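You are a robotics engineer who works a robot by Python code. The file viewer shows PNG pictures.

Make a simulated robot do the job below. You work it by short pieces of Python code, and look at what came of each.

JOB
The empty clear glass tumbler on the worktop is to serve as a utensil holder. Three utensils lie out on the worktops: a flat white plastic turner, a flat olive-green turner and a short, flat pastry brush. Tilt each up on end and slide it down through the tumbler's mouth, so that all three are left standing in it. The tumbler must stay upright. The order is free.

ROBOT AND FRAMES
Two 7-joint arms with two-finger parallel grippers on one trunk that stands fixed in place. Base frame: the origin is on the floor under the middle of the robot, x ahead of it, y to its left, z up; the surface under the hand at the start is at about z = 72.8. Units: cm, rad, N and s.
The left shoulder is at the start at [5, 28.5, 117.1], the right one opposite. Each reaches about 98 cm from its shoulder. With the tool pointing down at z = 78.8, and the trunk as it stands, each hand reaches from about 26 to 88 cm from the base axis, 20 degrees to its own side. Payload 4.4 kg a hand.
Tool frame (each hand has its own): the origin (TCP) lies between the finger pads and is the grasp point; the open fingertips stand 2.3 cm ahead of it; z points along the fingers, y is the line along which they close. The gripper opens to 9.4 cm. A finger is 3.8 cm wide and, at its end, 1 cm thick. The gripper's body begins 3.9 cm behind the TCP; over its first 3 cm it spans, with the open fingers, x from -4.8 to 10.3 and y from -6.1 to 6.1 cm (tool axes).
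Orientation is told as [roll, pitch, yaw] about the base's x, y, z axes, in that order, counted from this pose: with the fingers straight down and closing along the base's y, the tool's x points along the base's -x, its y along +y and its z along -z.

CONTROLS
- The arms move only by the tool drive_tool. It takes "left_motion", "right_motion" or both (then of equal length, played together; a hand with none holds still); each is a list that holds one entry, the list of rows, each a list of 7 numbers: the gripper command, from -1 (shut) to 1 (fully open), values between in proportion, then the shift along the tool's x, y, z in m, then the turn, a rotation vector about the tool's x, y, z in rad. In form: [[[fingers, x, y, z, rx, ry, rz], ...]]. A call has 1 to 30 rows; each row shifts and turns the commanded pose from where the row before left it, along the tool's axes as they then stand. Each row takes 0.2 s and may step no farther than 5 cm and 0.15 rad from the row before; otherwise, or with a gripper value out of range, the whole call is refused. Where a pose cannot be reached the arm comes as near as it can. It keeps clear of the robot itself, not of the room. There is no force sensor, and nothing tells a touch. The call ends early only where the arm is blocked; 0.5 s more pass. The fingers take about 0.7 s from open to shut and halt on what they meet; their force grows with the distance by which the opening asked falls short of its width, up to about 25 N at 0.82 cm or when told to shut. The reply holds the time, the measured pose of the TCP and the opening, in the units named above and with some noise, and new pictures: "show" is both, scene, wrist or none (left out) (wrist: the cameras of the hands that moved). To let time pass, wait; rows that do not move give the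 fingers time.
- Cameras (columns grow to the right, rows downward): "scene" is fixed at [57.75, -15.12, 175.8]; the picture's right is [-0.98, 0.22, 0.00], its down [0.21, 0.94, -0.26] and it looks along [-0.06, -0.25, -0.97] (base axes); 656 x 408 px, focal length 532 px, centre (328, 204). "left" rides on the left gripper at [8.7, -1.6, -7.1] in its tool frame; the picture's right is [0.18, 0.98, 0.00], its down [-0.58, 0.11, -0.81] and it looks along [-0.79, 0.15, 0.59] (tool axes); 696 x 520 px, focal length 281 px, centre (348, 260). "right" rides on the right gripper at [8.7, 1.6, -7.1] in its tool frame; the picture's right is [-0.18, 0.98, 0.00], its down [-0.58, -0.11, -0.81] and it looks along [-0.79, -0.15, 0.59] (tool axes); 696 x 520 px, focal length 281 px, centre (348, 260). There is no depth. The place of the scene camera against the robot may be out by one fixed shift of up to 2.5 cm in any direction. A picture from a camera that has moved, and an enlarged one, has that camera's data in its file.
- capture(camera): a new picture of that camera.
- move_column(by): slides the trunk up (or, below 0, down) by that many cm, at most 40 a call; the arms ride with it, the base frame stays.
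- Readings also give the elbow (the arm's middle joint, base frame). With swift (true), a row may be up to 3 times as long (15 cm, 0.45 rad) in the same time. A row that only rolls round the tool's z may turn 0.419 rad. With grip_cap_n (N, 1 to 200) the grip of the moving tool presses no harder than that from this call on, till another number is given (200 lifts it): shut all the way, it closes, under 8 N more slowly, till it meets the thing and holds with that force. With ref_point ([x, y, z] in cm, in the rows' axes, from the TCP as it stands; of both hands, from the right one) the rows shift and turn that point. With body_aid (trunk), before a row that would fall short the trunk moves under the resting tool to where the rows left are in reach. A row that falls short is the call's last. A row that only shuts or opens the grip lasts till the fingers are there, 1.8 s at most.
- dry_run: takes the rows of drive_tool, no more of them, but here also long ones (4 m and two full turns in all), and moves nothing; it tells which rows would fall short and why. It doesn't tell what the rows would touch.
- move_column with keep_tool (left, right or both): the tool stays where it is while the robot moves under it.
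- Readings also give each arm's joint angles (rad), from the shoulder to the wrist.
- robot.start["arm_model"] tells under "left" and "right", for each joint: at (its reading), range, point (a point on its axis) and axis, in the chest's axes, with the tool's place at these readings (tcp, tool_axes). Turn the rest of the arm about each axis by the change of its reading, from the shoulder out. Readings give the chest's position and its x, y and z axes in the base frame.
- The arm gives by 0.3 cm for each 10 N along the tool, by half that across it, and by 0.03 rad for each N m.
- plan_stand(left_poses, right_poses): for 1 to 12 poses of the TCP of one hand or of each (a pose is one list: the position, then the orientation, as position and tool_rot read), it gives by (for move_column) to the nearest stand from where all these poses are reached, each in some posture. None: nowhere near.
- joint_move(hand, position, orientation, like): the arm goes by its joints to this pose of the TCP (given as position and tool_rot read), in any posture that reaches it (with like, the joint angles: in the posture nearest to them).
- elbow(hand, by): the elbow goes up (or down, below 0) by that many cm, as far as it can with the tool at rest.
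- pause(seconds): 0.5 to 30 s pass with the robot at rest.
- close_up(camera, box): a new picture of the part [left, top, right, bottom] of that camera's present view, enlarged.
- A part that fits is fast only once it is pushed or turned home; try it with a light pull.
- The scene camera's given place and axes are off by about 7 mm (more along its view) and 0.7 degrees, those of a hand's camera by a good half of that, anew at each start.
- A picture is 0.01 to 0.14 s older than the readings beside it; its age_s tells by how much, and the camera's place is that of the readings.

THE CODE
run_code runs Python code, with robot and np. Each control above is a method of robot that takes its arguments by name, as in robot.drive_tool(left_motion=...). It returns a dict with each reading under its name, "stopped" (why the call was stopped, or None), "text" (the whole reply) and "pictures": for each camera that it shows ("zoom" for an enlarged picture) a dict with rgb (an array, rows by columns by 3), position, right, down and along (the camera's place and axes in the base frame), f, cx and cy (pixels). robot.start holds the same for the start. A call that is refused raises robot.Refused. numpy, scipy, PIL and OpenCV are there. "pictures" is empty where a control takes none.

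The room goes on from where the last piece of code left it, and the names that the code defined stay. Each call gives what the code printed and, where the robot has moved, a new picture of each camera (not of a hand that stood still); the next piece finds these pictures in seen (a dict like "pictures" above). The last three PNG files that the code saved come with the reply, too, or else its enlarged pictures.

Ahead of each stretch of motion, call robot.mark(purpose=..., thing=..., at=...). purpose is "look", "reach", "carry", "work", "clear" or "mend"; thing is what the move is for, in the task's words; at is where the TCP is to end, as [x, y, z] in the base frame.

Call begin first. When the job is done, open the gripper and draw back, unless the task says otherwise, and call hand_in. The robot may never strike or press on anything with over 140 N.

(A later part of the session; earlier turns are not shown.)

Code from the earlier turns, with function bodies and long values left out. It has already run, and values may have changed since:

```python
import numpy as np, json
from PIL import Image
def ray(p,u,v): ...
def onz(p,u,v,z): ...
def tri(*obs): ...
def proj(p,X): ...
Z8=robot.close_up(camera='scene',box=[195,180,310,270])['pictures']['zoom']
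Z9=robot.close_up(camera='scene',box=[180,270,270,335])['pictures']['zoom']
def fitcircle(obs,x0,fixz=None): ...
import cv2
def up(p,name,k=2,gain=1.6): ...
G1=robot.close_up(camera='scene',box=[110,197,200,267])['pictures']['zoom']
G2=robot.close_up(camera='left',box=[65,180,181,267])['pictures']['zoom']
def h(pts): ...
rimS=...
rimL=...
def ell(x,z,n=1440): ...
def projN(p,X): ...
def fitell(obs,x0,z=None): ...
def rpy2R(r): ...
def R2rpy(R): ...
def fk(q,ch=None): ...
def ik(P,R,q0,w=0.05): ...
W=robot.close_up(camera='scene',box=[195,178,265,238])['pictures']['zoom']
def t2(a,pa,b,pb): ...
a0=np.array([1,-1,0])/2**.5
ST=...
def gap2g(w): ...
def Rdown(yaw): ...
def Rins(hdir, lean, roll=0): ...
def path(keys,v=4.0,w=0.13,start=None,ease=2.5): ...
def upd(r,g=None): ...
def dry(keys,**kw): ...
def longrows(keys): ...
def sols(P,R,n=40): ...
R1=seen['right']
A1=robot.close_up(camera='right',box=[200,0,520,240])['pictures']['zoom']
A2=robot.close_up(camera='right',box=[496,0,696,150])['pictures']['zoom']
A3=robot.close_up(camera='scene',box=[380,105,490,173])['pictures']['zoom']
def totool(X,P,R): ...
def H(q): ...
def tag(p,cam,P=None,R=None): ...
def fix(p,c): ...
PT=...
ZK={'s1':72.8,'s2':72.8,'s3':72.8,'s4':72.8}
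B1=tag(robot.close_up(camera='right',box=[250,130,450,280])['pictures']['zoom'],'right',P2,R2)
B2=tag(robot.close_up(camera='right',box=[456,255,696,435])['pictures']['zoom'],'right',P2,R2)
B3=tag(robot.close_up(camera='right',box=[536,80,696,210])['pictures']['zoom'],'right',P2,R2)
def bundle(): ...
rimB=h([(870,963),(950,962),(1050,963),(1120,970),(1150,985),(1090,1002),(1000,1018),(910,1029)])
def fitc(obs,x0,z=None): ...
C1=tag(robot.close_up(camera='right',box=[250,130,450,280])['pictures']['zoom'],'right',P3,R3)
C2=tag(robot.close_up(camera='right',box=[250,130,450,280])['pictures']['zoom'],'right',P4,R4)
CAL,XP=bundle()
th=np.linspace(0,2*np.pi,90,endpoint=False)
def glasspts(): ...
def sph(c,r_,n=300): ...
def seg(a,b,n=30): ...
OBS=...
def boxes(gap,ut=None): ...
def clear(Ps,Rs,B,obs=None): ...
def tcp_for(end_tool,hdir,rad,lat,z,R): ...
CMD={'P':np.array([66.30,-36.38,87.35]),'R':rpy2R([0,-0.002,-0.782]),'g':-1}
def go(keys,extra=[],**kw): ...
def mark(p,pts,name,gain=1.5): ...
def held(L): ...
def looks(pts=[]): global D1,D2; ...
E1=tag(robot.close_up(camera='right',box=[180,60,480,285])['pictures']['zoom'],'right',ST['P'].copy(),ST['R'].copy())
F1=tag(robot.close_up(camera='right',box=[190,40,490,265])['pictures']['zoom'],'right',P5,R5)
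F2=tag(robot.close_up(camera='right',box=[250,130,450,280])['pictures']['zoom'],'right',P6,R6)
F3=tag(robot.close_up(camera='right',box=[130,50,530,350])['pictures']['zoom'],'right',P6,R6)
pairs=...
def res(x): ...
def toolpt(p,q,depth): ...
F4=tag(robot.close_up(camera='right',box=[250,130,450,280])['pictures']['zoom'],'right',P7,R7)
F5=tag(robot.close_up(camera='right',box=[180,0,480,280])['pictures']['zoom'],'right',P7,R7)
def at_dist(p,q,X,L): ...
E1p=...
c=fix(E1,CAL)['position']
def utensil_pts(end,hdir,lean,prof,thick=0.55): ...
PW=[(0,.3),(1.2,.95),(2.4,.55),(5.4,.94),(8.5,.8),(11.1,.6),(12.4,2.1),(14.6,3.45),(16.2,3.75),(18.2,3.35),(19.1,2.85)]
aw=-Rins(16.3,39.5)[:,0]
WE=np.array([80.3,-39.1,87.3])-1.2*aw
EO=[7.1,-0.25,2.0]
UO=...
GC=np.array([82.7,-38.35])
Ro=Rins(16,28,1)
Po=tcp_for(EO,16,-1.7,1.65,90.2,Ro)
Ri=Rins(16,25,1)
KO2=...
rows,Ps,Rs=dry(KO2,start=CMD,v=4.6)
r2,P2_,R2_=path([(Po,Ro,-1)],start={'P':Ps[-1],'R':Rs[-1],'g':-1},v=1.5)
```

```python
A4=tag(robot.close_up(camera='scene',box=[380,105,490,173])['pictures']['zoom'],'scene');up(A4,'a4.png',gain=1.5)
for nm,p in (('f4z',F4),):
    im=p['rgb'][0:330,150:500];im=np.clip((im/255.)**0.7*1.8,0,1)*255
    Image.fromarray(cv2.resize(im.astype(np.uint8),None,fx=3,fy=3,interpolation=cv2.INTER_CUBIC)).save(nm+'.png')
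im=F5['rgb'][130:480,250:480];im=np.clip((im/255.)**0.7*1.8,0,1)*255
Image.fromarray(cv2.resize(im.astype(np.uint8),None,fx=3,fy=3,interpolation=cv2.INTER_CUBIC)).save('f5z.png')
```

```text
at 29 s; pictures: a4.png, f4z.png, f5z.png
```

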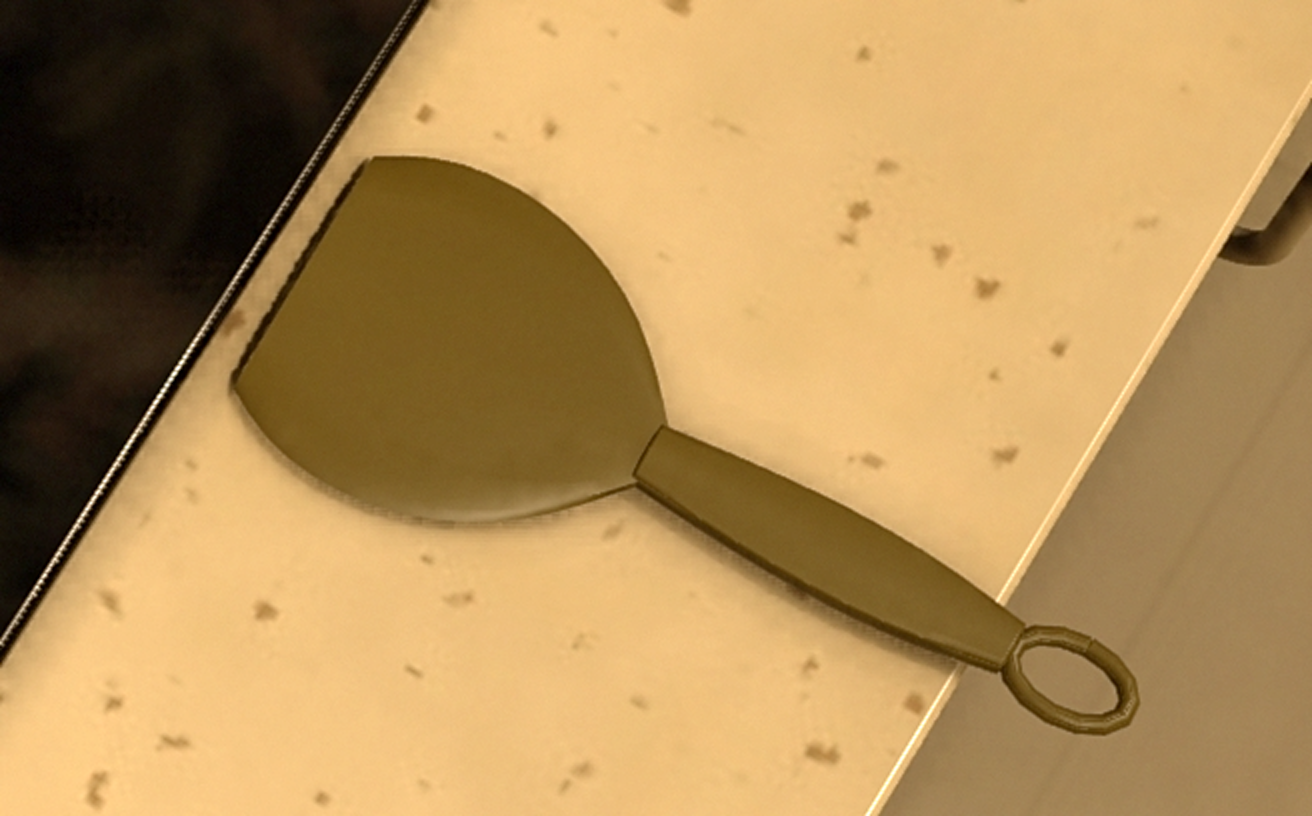

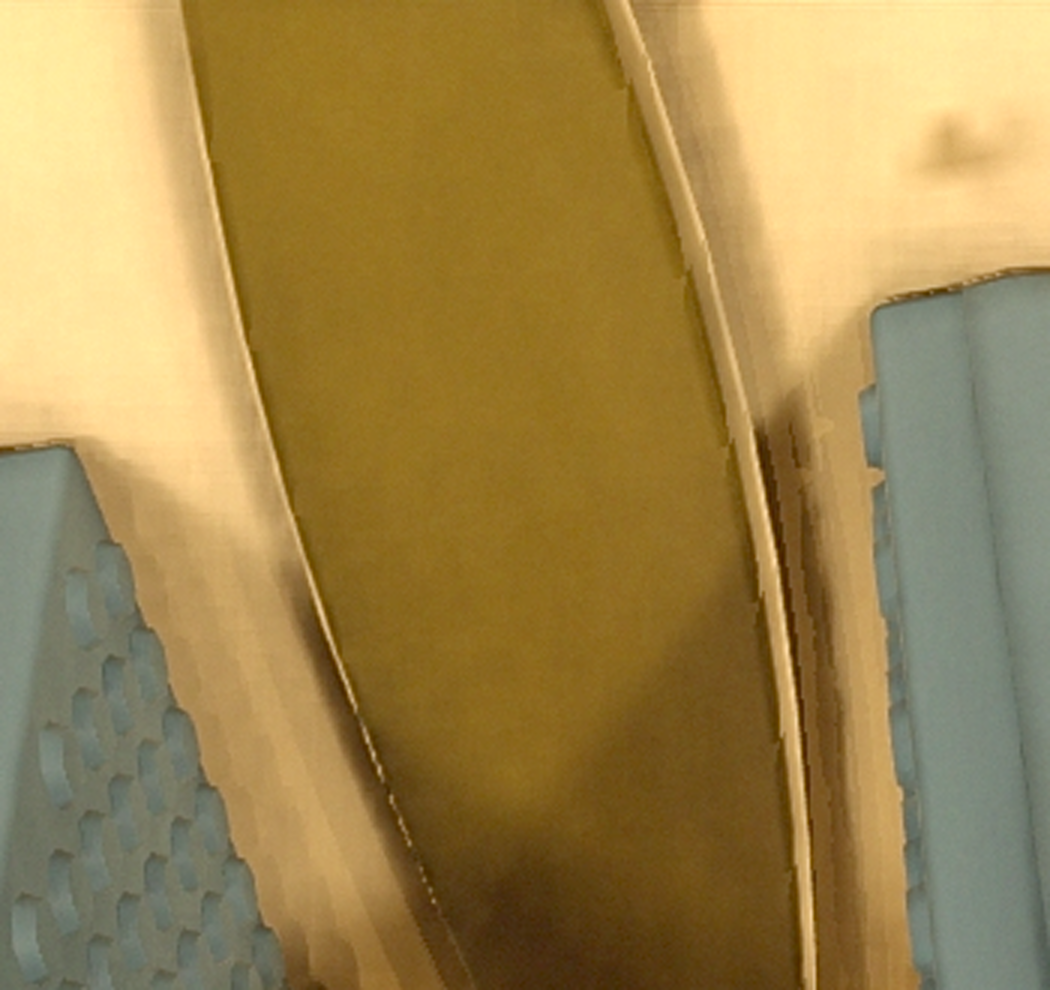

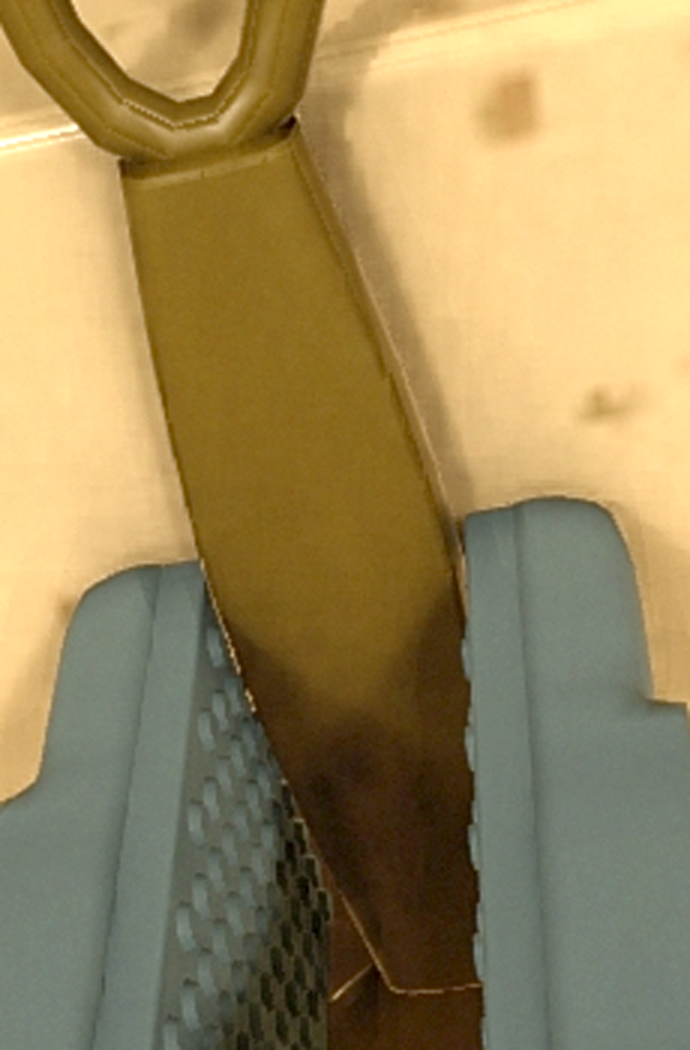

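```python
for k in ('s1','s2','s3','s4'): ZK[k]=71.9
ZK.pop('shadow');ZK.pop('shadow2');PT.pop('shadow');PT.pop('shadow2');PT.pop('bristle')
ZK['hob']=72.8
for i,(a,b) in enumerate(pairs[::2]):
    PT['k%d'%i]=[(A3,H(a)),(F3,H(b))];ZK['k%d'%i]=71.9
# one consistent mount pose for every hand picture
for p in (A1,A2,B1,B2,B3,C1,C2,F3,F4,F5,F1,F2,E1):
    p['position']=p['tP']+p['tR']@np.array([8.7,1.6,-7.1])
CAL,XP=bundle()
print('rim',fitc([(G1,rimS),(G2,rimL),(B2,rimB),(E1,E1p)],[82.3,-38.3,3.85,94.2]))
J=tag(robot.close_up(camera='scene',box=[120,295,210,351])['pictures']['zoom'],'scene');up(J,'j.png',gain=1.3)
```

```text
chi2 63.980691356408876 n 214
[[-0.22  0.25 -0.16 -0.03 -0.71  0.03]
 [-0.04  0.2   0.07 -0.21 -0.05  0.05]
 [-0.36  0.    0.28 -0.13  0.06  0.63]] [2.12 2.28]
neckA [ 67.5  -38.65  85.05] [0.09 0.11 0.13]
neckB [ 68.25 -37.88  85.08] [0.09 0.1  0.12]
c1 [ 71.54 -45.95  84.95] [0.09 0.11 0.17]
c2 [ 75.58 -42.    84.9 ] [0.1  0.11 0.17]
ring [ 60.82 -31.17  85.16] [0.12 0.15 0.35]
fA [ 73.97 -26.47  84.96] [0.11 0.11 0.15]
fB [ 75.32 -25.04  85.22] [0.12 0.12 0.22]
fC [ 74.9  -27.46  85.07] [0.11 0.11 0.14]
fD [ 76.33 -26.04  85.28] [0.13 0.12 0.22]
corner [ 45.37 -23.62  84.94] [0.2  0.18 0.08]
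hob [ 48.8  -39.9   72.79] [0.2  0.19 0.08]
peg [ 88.81 -43.98 100.56] [0.22 0.21 0.34]
s1 [ 57.97 -46.78  71.9 ] [0.1  0.14 0.08]
s2 [ 58.68 -47.77  71.9 ] [0.1  0.14 0.08]
s3 [ 61.59 -48.09  71.9 ] [0.1  0.14 0.08]
s4 [ 63.87 -49.    71.9 ] [0.1  0.14 0.08]
k0 [ 21.8  -51.41  71.9 ] [0.1  0.12 0.07]
k1 [ 22.36 -48.36  71.91] [0.1  0.12 0.08]
k2 [ 25.18 -44.32  71.91] [0.1  0.1  0.07]
k3 [ 22.39 -52.23  71.89] [0.1  0.12 0.07]
k4 [ 35.6  -48.43  71.91] [0.1  0.11 0.07]
rim (array([ 82.59, -38.4 ,   3.91,  93.88]), np.float64(0.15777090429115645))
at 29 s; pictures: j.png
```

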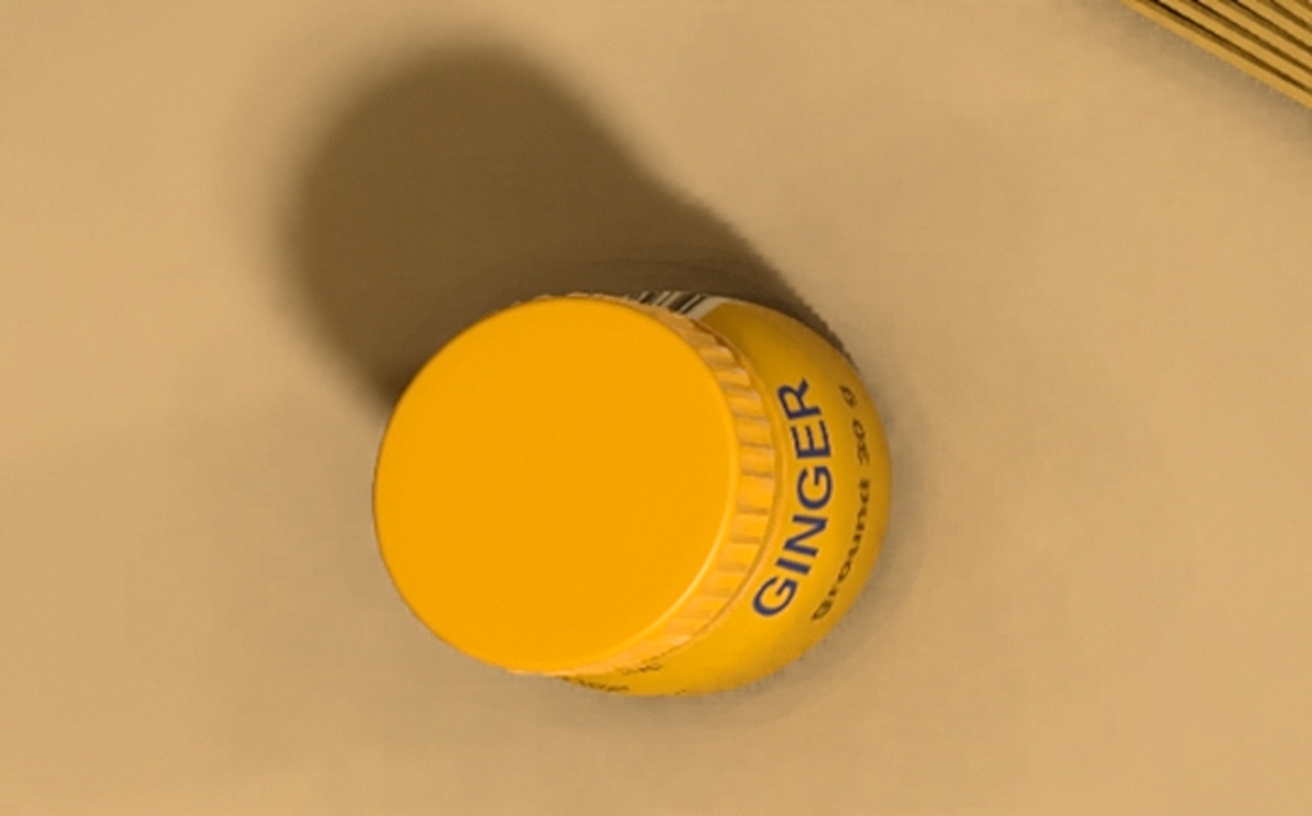

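```python
import os,glob
print(sorted(os.listdir('.')))
Jf=fix(J,CAL)
print('jar base',onz(Jf,*H((697,497)),85),'r',np.linalg.norm(onz(Jf,*H((893,480)),85)-onz(Jf,*H((697,497)),85)))
for z in (90,91,92): print(z,onz(Jf,*H((555,483)),z))
Z8f=fix(Z8,CAL)
hs=(onz(Z8f,503,304,85.3)+onz(Z8f,489,326,85.3))/2;nk=(onz(fix(W,CAL),*H((915,574)),85.3)+onz(fix(W,CAL),*H((866,641)),85.3))/2
print('white handle length',np.linalg.norm(hs-nk))
A3f=fix(A3,CAL);print('olive handle length',np.linalg.norm((onz(A3f,*H((633,411)),72.4)+onz(A3f,*H((605,459)),72.4))/2-(onz(A3f,*H((990,622)),72.4)+onz(A3f,*H((965,655)),72.4))/2))
def tdir(p,q):
    d=p['tR'].T@ray(fix(p,CAL),*q)[1];return d/d[2]
Rfull=dict(R1)
print('white per unit depth',np.linalg.norm(tdir(R1,(299,19))-tdir(C2,H((722,808)))))
print('olive per unit depth',np.linalg.norm(tdir(F5,H((640,366)))-tdir(F5,H((815,917)))))
```

```text
['.link', '.mark', '.new', '.shown', 'a1.png', 'a2.png', 'a3.png', 'a4.png', 'b1.png', 'b2.png', 'b3.png', 'c1.png', 'c2.png', 'c3.png', 'd1.png', 'd2.png', 'e1.png', 'f1.png', 'f2.png', 'f3.png', 'f4.png', 'f4z.png', 'f5.png', 'f5z.png', 'g1.png', 'g2.png', 'g3.png', 'j.png', 'm1.png', 'm2.png', 'now.json', 'pics', 'printed.txt', 'w.png']
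jar base [ 84.09 -23.35  85.  ] r 2.2417982943366312
90 [ 84.11 -23.36  90.  ]
91 [ 83.8  -23.26  91.  ]
92 [ 83.49 -23.16  92.  ]
white handle length 8.858291186617382
olive handle length 7.037894637687909
white per unit depth 1.0145274828702626
olive per unit depth 0.8168883962584624
at 29 s; pictures: none, as the robot has not moved
```

```python
OBS['jar']=np.vstack([np.c_[84.1+2.3*np.cos(th),-23.35+2.3*np.sin(th),np.full(90,z)] for z in np.linspace(85,90.5,7)])
Fc=(XP['fA']+XP['fB']+XP['fC']+XP['fD'])/4;Gb=Fc-0.6*a0;print(Gb)
KB=[([79,-32.5,102.5],Rins(-8,50),gap2g(2.5)),([74.9,-26.4,95],Rins(-40,84),gap2g(4)),([Gb[0],Gb[1],88.8],Rdown(-45),gap2g(4),2.2)]
rows,Ps,Rs=dry(KB,start=CMD);clear(Ps,Rs,boxes(4))
robot.mark(purpose='reach',thing='pastry brush',at=[float(Gb[0]),float(Gb[1]),87.3])
go(KB)
P8,R8=ST['P'].copy(),ST['R'].copy()
K1=tag(robot.close_up(camera='right',box=[190,20,490,275])['pictures']['zoom'],'right',P8,R8);up(K1,'k1.png',gain=1.8)
```

```text
[ 74.71 -25.83  85.13]
16 every row is in reach
{('body', 'jar'): (2.2, 16), ('cam', 'glass'): (2.12, 0), ('tip+', 'table'): (1.5, 16), ('tip-', 'table'): (1.5, 16)}
stopped None t 32.1 P [74.89, -25.91, 88.62] rot [0.003, 0.003, -0.784] gap 3.93 q [1.257, 0.508, -1.306, 1.15, 1.281, -1.555, 1.395] elbow [40.79, -47.34, 106.15] chest [-0.01, -0.06, 117.23]
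rows 16 err [ 0.18 -0.08 -0.18] [-0.17  0.17 -0.08]
at 32 s; pictures: scene, right, k1.png
```

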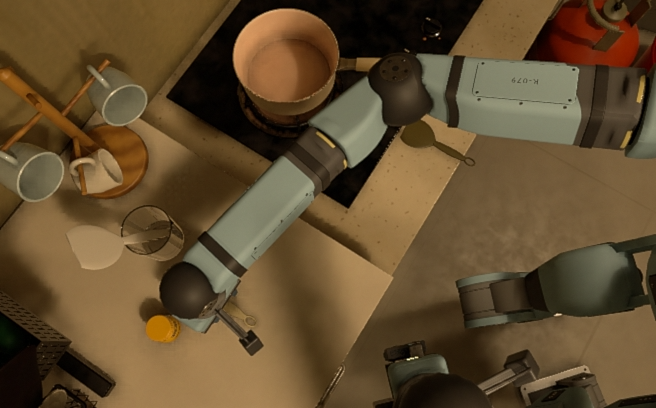

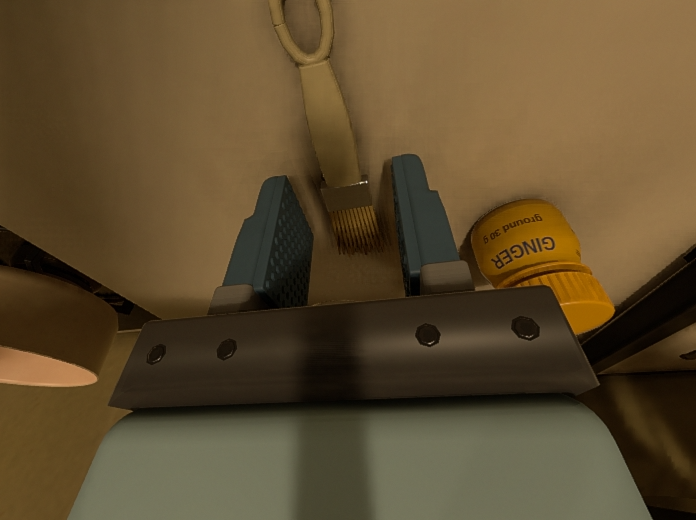

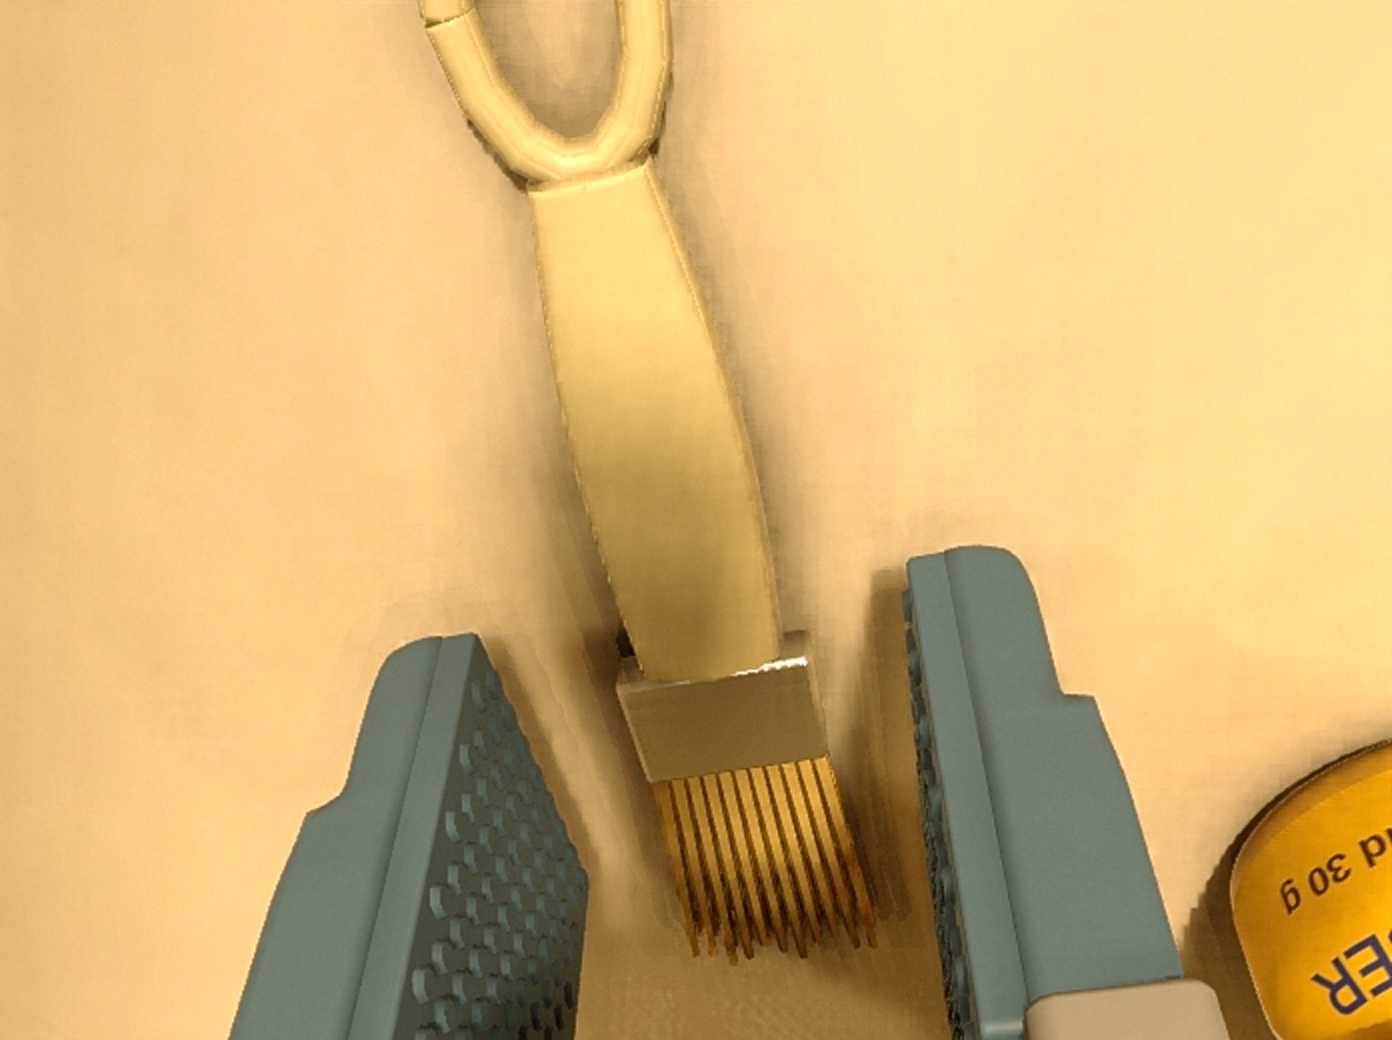

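```python
def camtool(p,l,r_,depth=9.22):
    dl,dr=tdir(p,H(l)),tdir(p,H(r_));m=(dl+dr)/2*depth
    print('corner dirs',dl,dr,'gap',(dr[1]-dl[1])*depth)
    return np.array([2.0,0,2.3])-m
ct=camtool(K1,(473,634),(908,560));print(ct)
Z9f=fix(Z9,CAL)
bs={n:onz(Z9f,*q,85.5) for n,q in dict(end=(524,343),hA=(461,280),hB=(443,313),fA=(325,169),fB=(282,233),fC=(284,140),fD=(238,204),tA=(180,54),tB=(114,130)).items()}
hm=(bs['hA']+bs['hB'])/2;print({n:round(float((v-bs['end'])@a0),2) for n,v in bs.items()})
Lh=np.linalg.norm((bs['fC']+bs['fD'])/2-hm)
dh=tdir(K1,H((587,180)));df=tdir(K1,H((738,768)));dep=Lh/np.linalg.norm(dh-df);print('depth',dep,'top below tips by',dep-9.22)
for n,q in dict(h=(587,180),fA=(618,688),fB=(808,660),fC=(648,782),fD=(828,755),tA=(692,955),tB=(878,945)).items(): print(n,ct+tdir(K1,H(q))*dep)
```

```text
corner dirs [-0.69 -0.41  1.  ] [-0.69  0.04  1.  ] gap 4.176167020790039
[ 8.33  1.7  -6.92]
{'end': 0.0, 'hA': 2.33, 'hB': 2.25, 'fA': 7.07, 'fB': 7.07, 'fC': 8.44, 'fD': 8.5, 'tA': 12.16, 'tB': 12.47}
depth 10.086326139981086 top below tips by 0.8663261399810853
h [ 5.17 -0.04  3.17]
fA [ 0.42 -1.14  3.17]
fB [0.39 0.98 3.17]
fC [-1.02 -1.17  3.17]
fD [-1.02  1.01  3.17]
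tA [-4.48 -1.41  3.17]
tB [-4.77  1.25  3.17]
at 32 s; pictures: none, as the robot has not moved
```

```python
T=CMD['P']+CMD['R']@np.array([0.1,-0.08,1.52]);print(T)
go([(T,Rdown(-45),gap2g(3.2))],v=0.9)
P9,R9=ST['P'].copy(),ST['R'].copy()
K2=tag(robot.close_up(camera='right',box=[250,130,450,280])['pictures']['zoom'],'right',P9,R9);up(K2,'k2.png',gain=2.0)
```

```text
[ 74.58 -25.81  87.28]
stopped None t 33.1 P [74.65, -25.82, 87.31] rot [0.003, 0.001, -0.784] gap 3.26 q [1.237, 0.508, -1.307, 1.152, 1.271, -1.536, 1.395] elbow [40.84, -47.18, 105.32] chest [-0.03, -0.05, 117.24]
rows 4 err [ 0.07 -0.01  0.03] [-0.17  0.06 -0.08]
at 33 s; pictures: scene, right, k2.png
```

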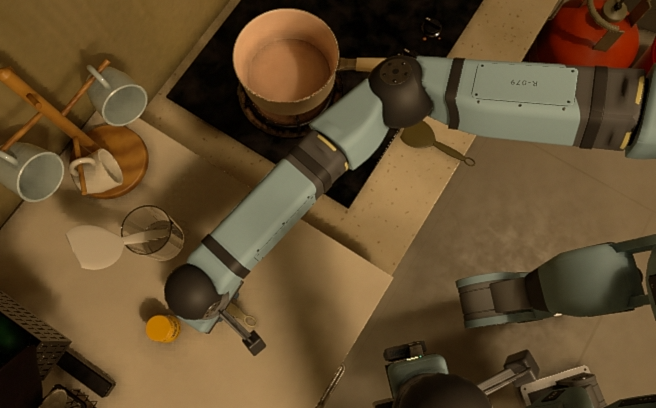

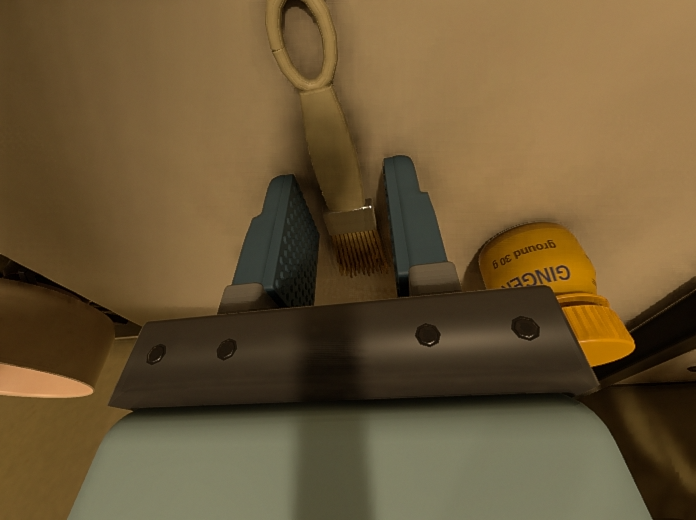

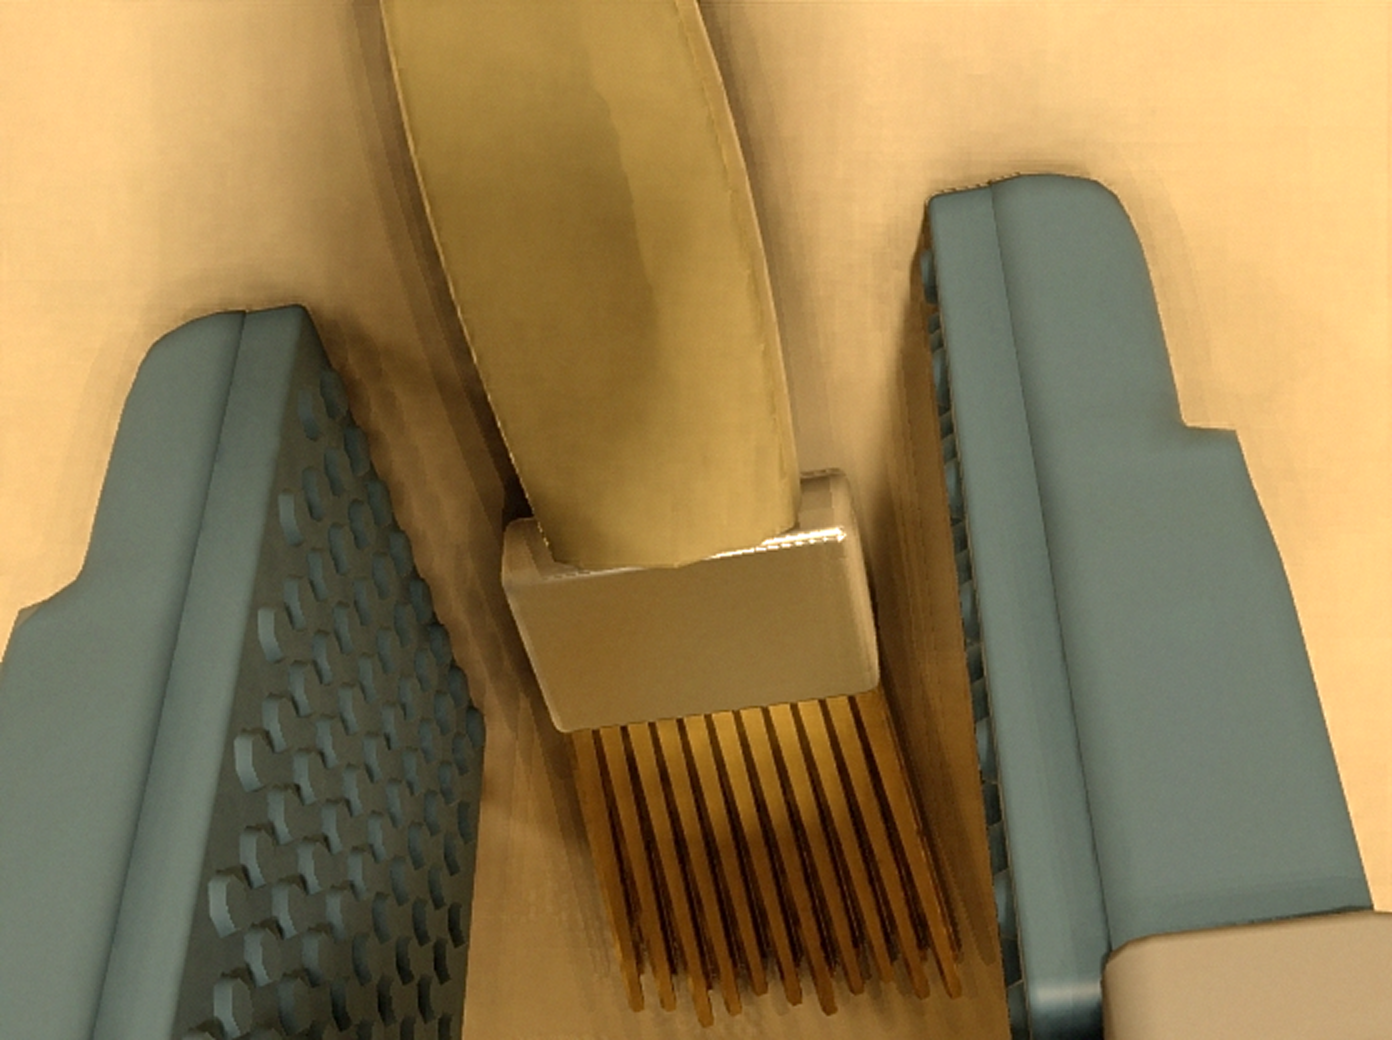

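```python
r=robot.drive_tool(right_motion=[[[-1,0,0,0,0,0,0]]],grip_cap_n=15);upd(r,-1);CMD['g']=-1
P9,R9=ST['P'].copy(),ST['R'].copy()
K3=tag(robot.close_up(camera='right',box=[190,0,490,285])['pictures']['zoom'],'right',P9,R9);up(K3,'k3.png',gain=1.8)
EB=[7.4,0,2.02]
UB={'handle':[(0.3,5.1),(-.9,.9),(1.75,2.3)],'ring':[(5.1,6.9),(-.85,.85),(1.8,2.26)],'end':[(6.9,7.4),(-.5,.5),(1.8,2.26)],'head':[(-5,0.3),(-1.35,1.35),(1.75,2.3)]}
GC=np.array([82.65,-38.35]);OBS['glass']=glasspts()
for hd,lean,roll in ((10,25,0),(10,25,-5),(10,28,-8)):
  for z in (89.3,89.7,90.1):
    R=Rins(hd,lean,roll);P=tcp_for(EB,16,-1.6,-1.75,z,R);print(hd,lean,roll,z,'tcp lat',round((P[:2]-GC)@[-np.sin(.28),np.cos(.28)],2),end=' ')
    clear([P],[R],{k:v for k,v in boxes(3.1,UB).items()},{k:OBS[k] for k in('glass','white','mugs')})
```

```text
stopped None t 34.1 P [74.41, -25.89, 87.26] rot [-0.001, 0.001, -0.782] gap 2.31 q [1.237, 0.508, -1.309, 1.154, 1.269, -1.538, 1.396] elbow [40.72, -47.42, 105.36] chest [-0.04, -0.05, 117.23]
10 25 0 89.3 tcp lat -1.89 {('tip+', 'glass'): (2.19, 0), ('tip+', 'white'): (1.21, 0), ('fing+', 'glass'): (1.79, 0), ('tip-', 'glass'): (0.0, 0), ('tip-', 'white'): (2.92, 0), ('tip-', 'mugs'): (2.54, 0), ('fing-', 'glass'): (0.8, 0), ('body', 'glass'): (1.48, 0), ('cam', 'glass'): (1.65, 0), ('handle', 'glass'): (0.7, 0), ('handle', 'white'): (0.58, 0), ('ring', 'glass'): (0.4, 0), ('ring', 'white'): (0.22, 0), ('end', 'glass'): (0.55, 0), ('end', 'white'): (0.52, 0), ('head', 'glass'): (1.42, 0), ('head', 'white'): (1.74, 0)}
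10 25 0 89.7 tcp lat -1.89 {('tip+', 'glass'): (2.34, 0), ('tip+', 'white'): (1.46, 0), ('fing+', 'glass'): (2.14, 0), ('tip-', 'glass'): (0.28, 0), ('tip-', 'mugs'): (2.58, 0), ('fing-', 'glass'): (1.2, 0), ('body', 'glass'): (1.64, 0), ('cam', 'glass'): (1.69, 0), ('handle', 'glass'): (0.74, 0), ('handle', 'white'): (0.83, 0), ('ring', 'glass'): (0.48, 0), ('ring', 'white'): (0.43, 0), ('end', 'glass'): (0.6, 0), ('end', 'white'): (0.58, 0), ('head', 'glass'): (1.82, 0), ('head', 'white'): (2.0, 0)}
10 25 0 90.1 tcp lat -1.89 {('tip+', 'glass'): (2.49, 0), ('tip+', 'white'): (1.72, 0), ('fing+', 'glass'): (2.5, 0), ('tip-', 'glass'): (0.68, 0), ('tip-', 'mugs'): (2.63, 0), ('fing-', 'glass'): (1.6, 0), ('body', 'glass'): (1.81, 0), ('cam', 'glass'): (1.81, 0), ('handle', 'glass'): (0.76, 0), ('handle', 'white'): (1.08, 0), ('ring', 'glass'): (0.43, 0), ('ring', 'white'): (0.67, 0), ('end', 'glass'): (0.63, 0), ('end', 'white'): (0.73, 0), ('head', 'glass'): (2.22, 0), ('head', 'white'): (2.26, 0)}
10 25 -5 89.3 tcp lat -1.24 {('tip+', 'glass'): (1.9, 0), ('tip+', 'white'): (1.13, 0), ('fing+', 'glass'): (1.4, 0), ('tip-', 'glass'): (0.09, 0), ('tip-', 'white'): (2.56, 0), ('fing-', 'glass'): (0.96, 0), ('body', 'glass'): (1.48, 0), ('cam', 'glass'): (1.72, 0), ('handle', 'glass'): (0.91, 0), ('handle', 'white'): (0.56, 0), ('ring', 'glass'): (0.44, 0), ('ring', 'white'): (0.19, 0), ('end', 'glass'): (0.57, 0), ('end', 'white'): (0.49, 0), ('head', 'glass'): (1.59, 0), ('head', 'white'): (1.66, 0)}
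10 25 -5 89.7 tcp lat -1.24 {('tip+', 'glass'): (2.05, 0), ('tip+', 'white'): (1.39, 0), ('fing+', 'glass'): (1.75, 0), ('tip-', 'glass'): (0.43, 0), ('tip-', 'white'): (2.73, 0), ('fing-', 'glass'): (1.36, 0), ('body', 'glass'): (1.64, 0), ('cam', 'glass'): (1.72, 0), ('handle', 'glass'): (0.94, 0), ('handle', 'white'): (0.81, 0), ('ring', 'glass'): (0.57, 0), ('ring', 'white'): (0.41, 0), ('end', 'glass'): (0.6, 0), ('end', 'white'): (0.58, 0), ('head', 'glass'): (1.97, 0), ('head', 'white'): (1.91, 0)}
10 25 -5 90.1 tcp lat -1.24 {('tip+', 'glass'): (2.2, 0), ('tip+', 'white'): (1.65, 0), ('fing+', 'glass'): (2.09, 0), ('tip-', 'glass'): (0.83, 0), ('tip-', 'white'): (2.9, 0), ('fing-', 'glass'): (1.76, 0), ('body', 'glass'): (1.81, 0), ('cam', 'glass'): (1.82, 0), ('handle', 'glass'): (0.98, 0), ('handle', 'white'): (1.06, 0), ('ring', 'glass'): (0.49, 0), ('ring', 'white'): (0.65, 0), ('end', 'glass'): (0.65, 0), ('end', 'white'): (0.72, 0), ('head', 'glass'): (2.36, 0), ('head', 'white'): (2.17, 0)}
10 28 -8 89.3 tcp lat -0.9 {('tip+', 'glass'): (1.42, 0), ('tip+', 'white'): (0.84, 0), ('fing+', 'glass'): (1.31, 0), ('tip-', 'glass'): (0.01, 0), ('tip-', 'white'): (1.96, 0), ('fing-', 'glass'): (1.04, 0), ('body', 'glass'): (1.31, 0), ('cam', 'glass'): (1.49, 0), ('handle', 'glass'): (1.05, 0), ('handle', 'white'): (0.42, 0), ('ring', 'glass'): (0.5, 0), ('ring', 'white'): (0.14, 0), ('end', 'glass'): (0.6, 0), ('end', 'white'): (0.46, 0), ('head', 'glass'): (1.47, 0), ('head', 'white'): (1.26, 0)}
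10 28 -8 89.7 tcp lat -0.9 {('tip+', 'glass'): (1.6, 0), ('tip+', 'white'): (1.1, 0), ('fing+', 'glass'): (1.63, 0), ('tip-', 'glass'): (0.37, 0), ('tip-', 'white'): (2.16, 0), ('fing-', 'glass'): (1.43, 0), ('body', 'glass'): (1.49, 0), ('cam', 'glass'): (1.54, 0), ('handle', 'glass'): (1.09, 0), ('handle', 'white'): (0.67, 0), ('ring', 'glass'): (0.61, 0), ('ring', 'white'): (0.37, 0), ('end', 'glass'): (0.61, 0), ('end', 'white'): (0.56, 0), ('head', 'glass'): (1.84, 0), ('head', 'white'): (1.52, 0)}
10 28 -8 90.1 tcp lat -0.9 {('tip+', 'glass'): (1.77, 0), ('tip+', 'white'): (1.36, 0), ('fing+', 'glass'): (1.95, 0), ('tip-', 'glass'): (0.77, 0), ('tip-', 'white'): (2.35, 0), ('fing-', 'glass'): (1.83, 0), ('body', 'glass'): (1.68, 0), ('cam', 'glass'): (1.68, 0), ('handle', 'glass'): (1.12, 0), ('handle', 'white'): (0.92, 0), ('ring', 'glass'): (0.55, 0), ('ring', 'white'): (0.62, 0), ('end', 'glass'): (0.68, 0), ('end', 'white'): (0.72, 0), ('head', 'glass'): (2.22, 0), ('head', 'white'): (1.77, 0)}
at 34 s; pictures: scene, right, k3.png
```

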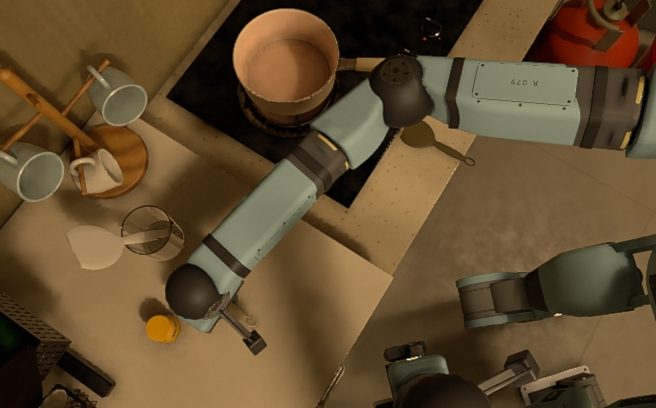

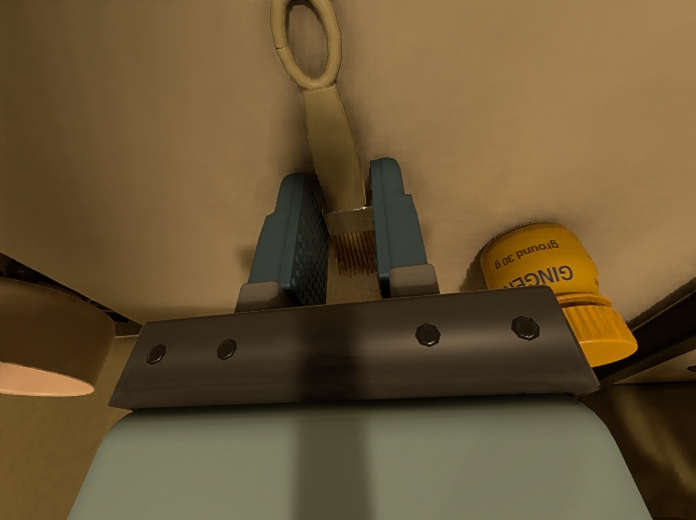

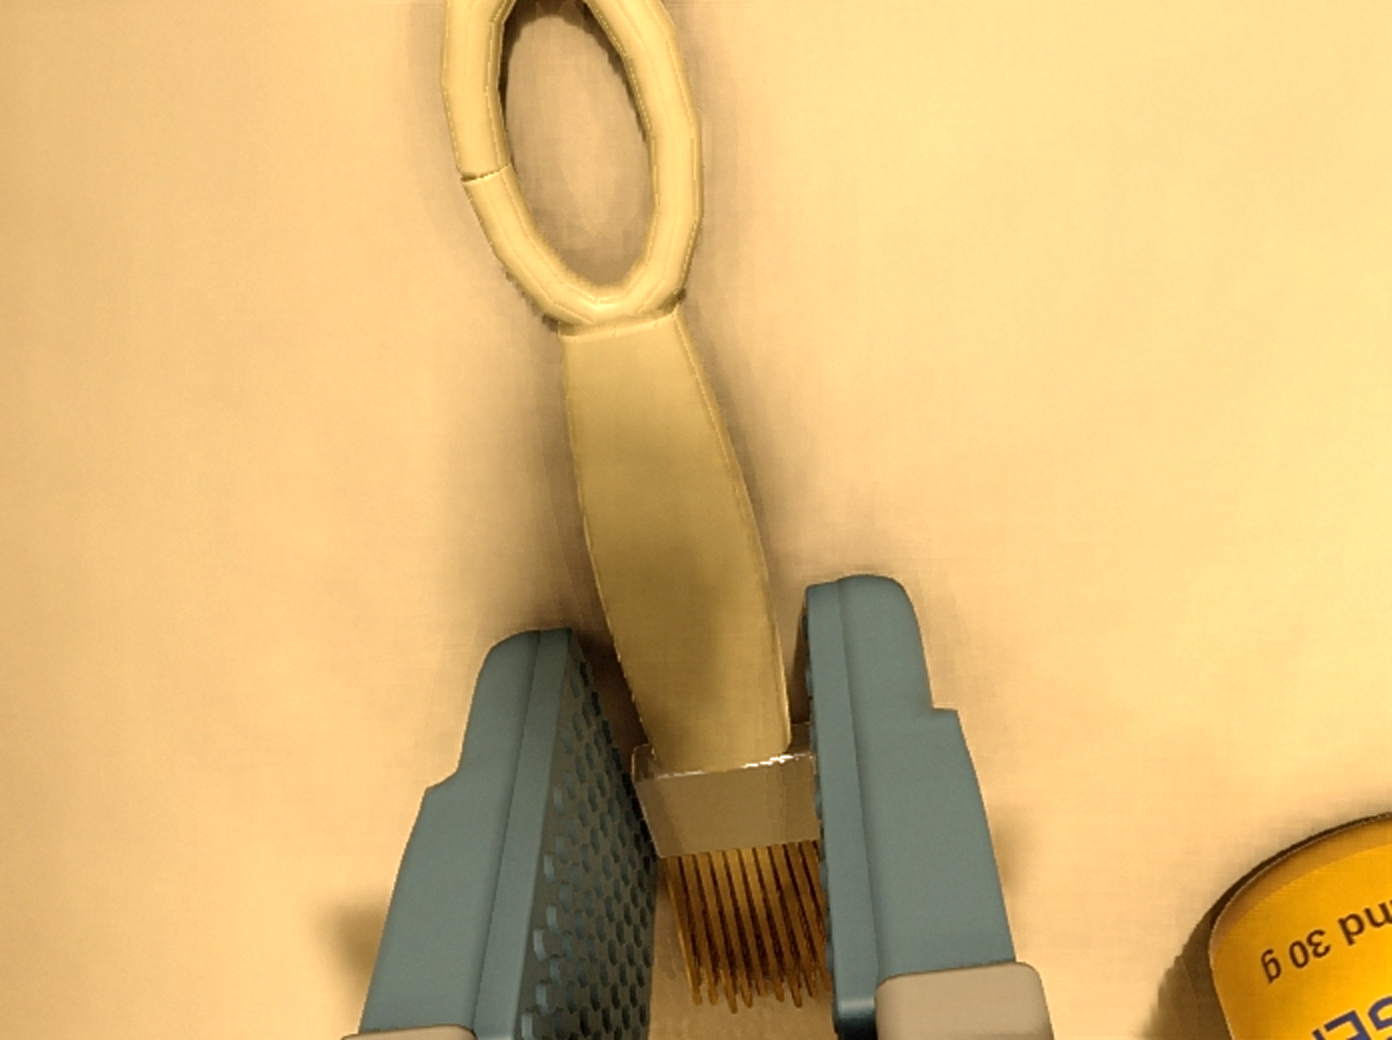

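```python
Rb=Rins(10,26,-5);Pb=tcp_for(EB,16,-1.6,-1.75,89.75,Rb)
robot.mark(purpose='carry',thing='pastry brush',at=[float(x) for x in Pb])
go([(CMD['P']+[-0.2,0.0,3.5],Rdown(-45),-1)],v=1.5)
K4=tag(robot.close_up(camera='right',box=[190,0,490,285])['pictures']['zoom'],'right',ST['P'].copy(),ST['R'].copy());up(K4,'k4.png',gain=1.8)
```

```text
stopped None t 35.4 P [74.28, -25.69, 90.73] rot [-0.001, 0.001, -0.782] gap 2.32 q [1.286, 0.525, -1.316, 1.192, 1.302, -1.58, 1.419] elbow [41.13, -47.99, 106.82] chest [0.01, -0.09, 117.04]
rows 5 err [-0.1   0.12 -0.05] [ 0.06  0.06 -0.19]
at 35 s; pictures: scene, right, k4.png
```

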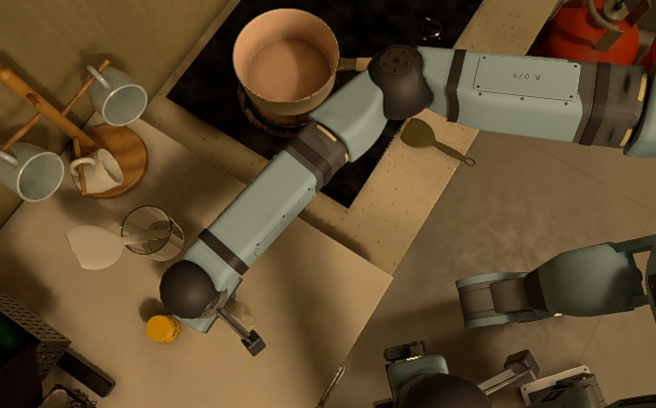

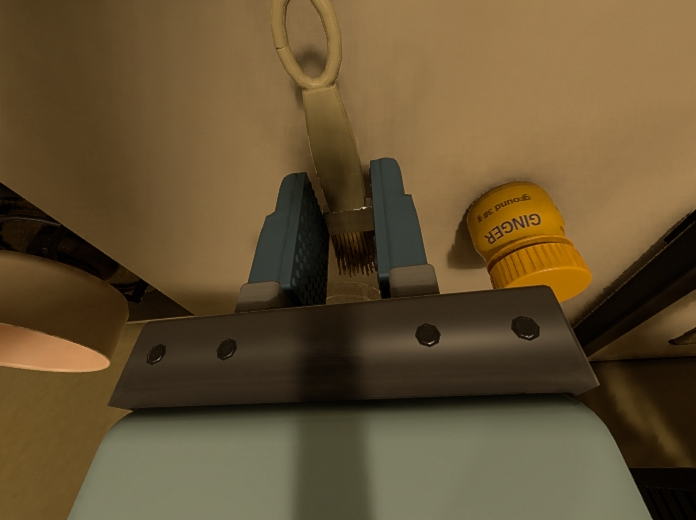

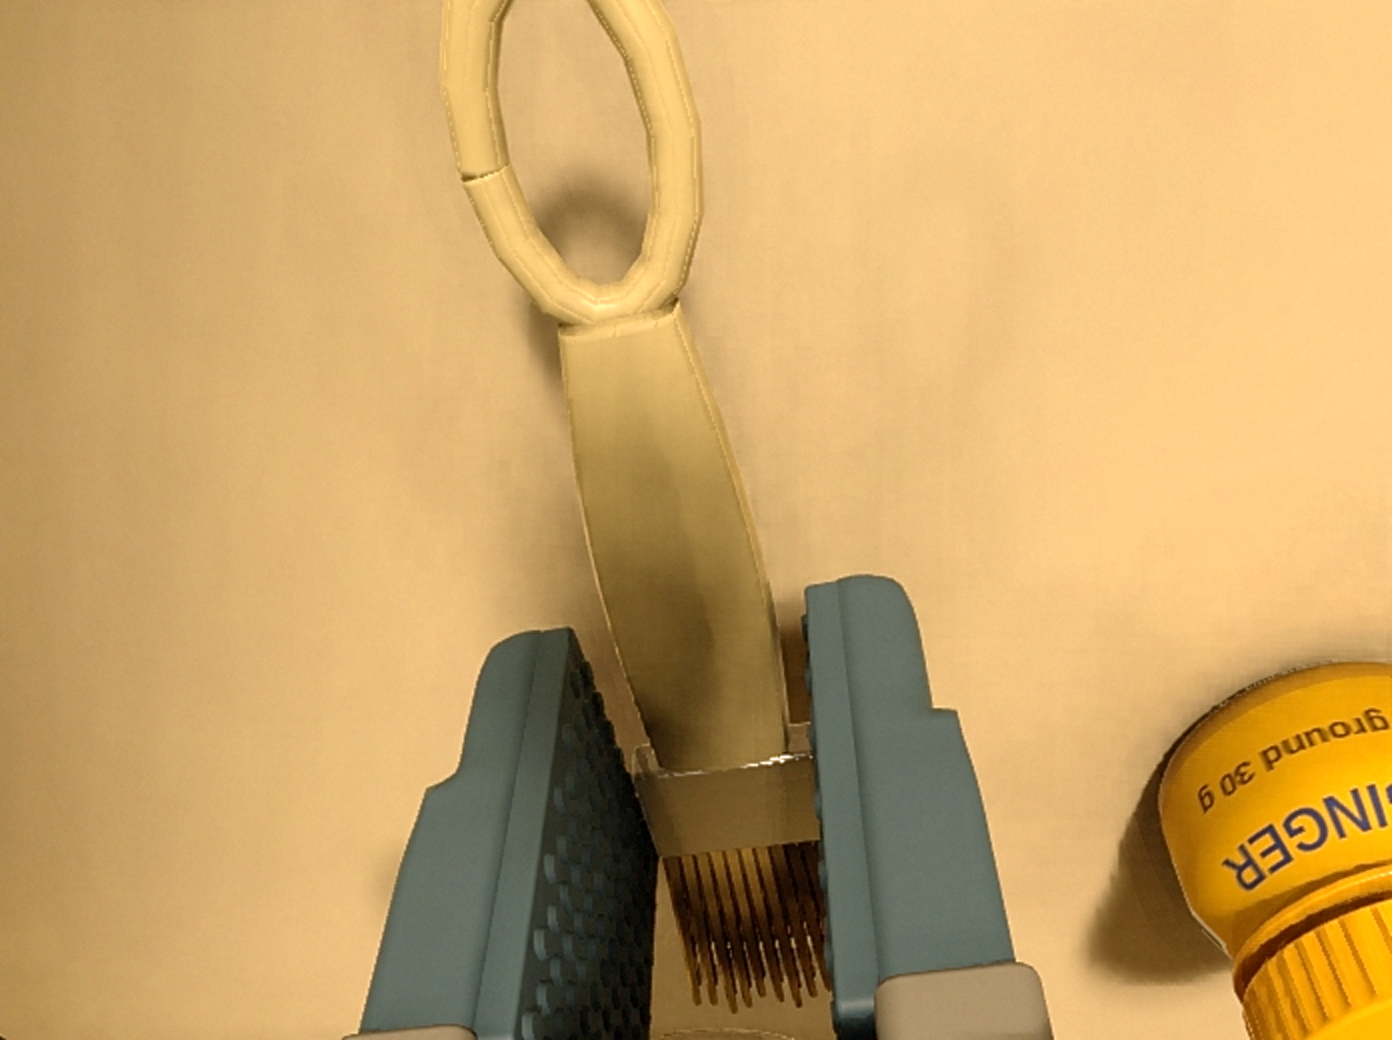

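```python
ct=camtool(K4,(571,629),(806,588));print('handle start',ct+tdir(K4,H((618,322)))*8.72,'ferrule',ct+tdir(K4,H((745,848)))*8.72,'ring',ct+tdir(K4,H((572,130)))*8.9)
Rbi=Rins(10,24,-4)
KB2=[([75,-29,99],Rins(-28,70),-1),(tcp_for(EB,16,-3,-0.8,98.3,Rins(5,31,-3)),Rins(5,31,-3),-1),(tcp_for(EB,16,1.0,-1.6,95.8,Rbi),Rbi,-1,2.0)]
rows,Ps,Rs=dry(KB2,start=CMD);clear(Ps,Rs,boxes(2.3,UB))
r2,P2_,R2_=path([(Pb,Rb,-1)],start={'P':Ps[-1],'R':Rs[-1],'g':-1},v=1.5);clear(P2_,R2_,boxes(3.1,UB))
go(KB2)
looks(held([EB,[-4.9,0,2]]))
```

```text
corner dirs [-0.69 -0.32  1.  ] [-0.69 -0.04  1.  ] gap 2.522445043489887
handle start [5.   0.16 1.8 ] ferrule [-1.24  0.01  1.8 ] ring [6.19 0.16 1.98]
15 every row is in reach
{('cam', 'glass'): (1.83, 15), ('handle', 'white'): (2.71, 15), ('ring', 'glass'): (2.23, 15), ('ring', 'white'): (2.28, 15), ('end', 'glass'): (2.03, 15), ('end', 'white'): (2.22, 15)}
{('tip+', 'glass'): (1.99, 7), ('tip+', 'white'): (1.33, 7), ('fing+', 'glass'): (1.84, 7), ('tip-', 'glass'): (0.43, 7), ('tip-', 'white'): (2.61, 7), ('fing-', 'glass'): (1.4, 7), ('body', 'glass'): (1.62, 7), ('cam', 'glass'): (1.64, 6), ('handle', 'glass'): (0.95, 7), ('handle', 'white'): (0.8, 7), ('ring', 'glass'): (0.56, 7), ('ring', 'white'): (0.43, 7), ('end', 'glass'): (0.6, 7), ('end', 'white'): (0.59, 7), ('head', 'glass'): (1.95, 7), ('head', 'white'): (1.83, 7)}
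stopped None t 38.8 P [85.03, -38.89, 103.34] rot [-0.154, -1.141, 0.341] gap 2.32 q [1.321, 0.827, -1.342, 1.326, 0.81, -0.52, 0.585] elbow [33.95, -58.24, 110.32] chest [-0.09, -0.06, 117.37]
rows 15 err [-0.07  0.01 -0.03] [0.12 0.32 0.04]
at 39 s; pictures: scene, right, d1.png, d2.png
```

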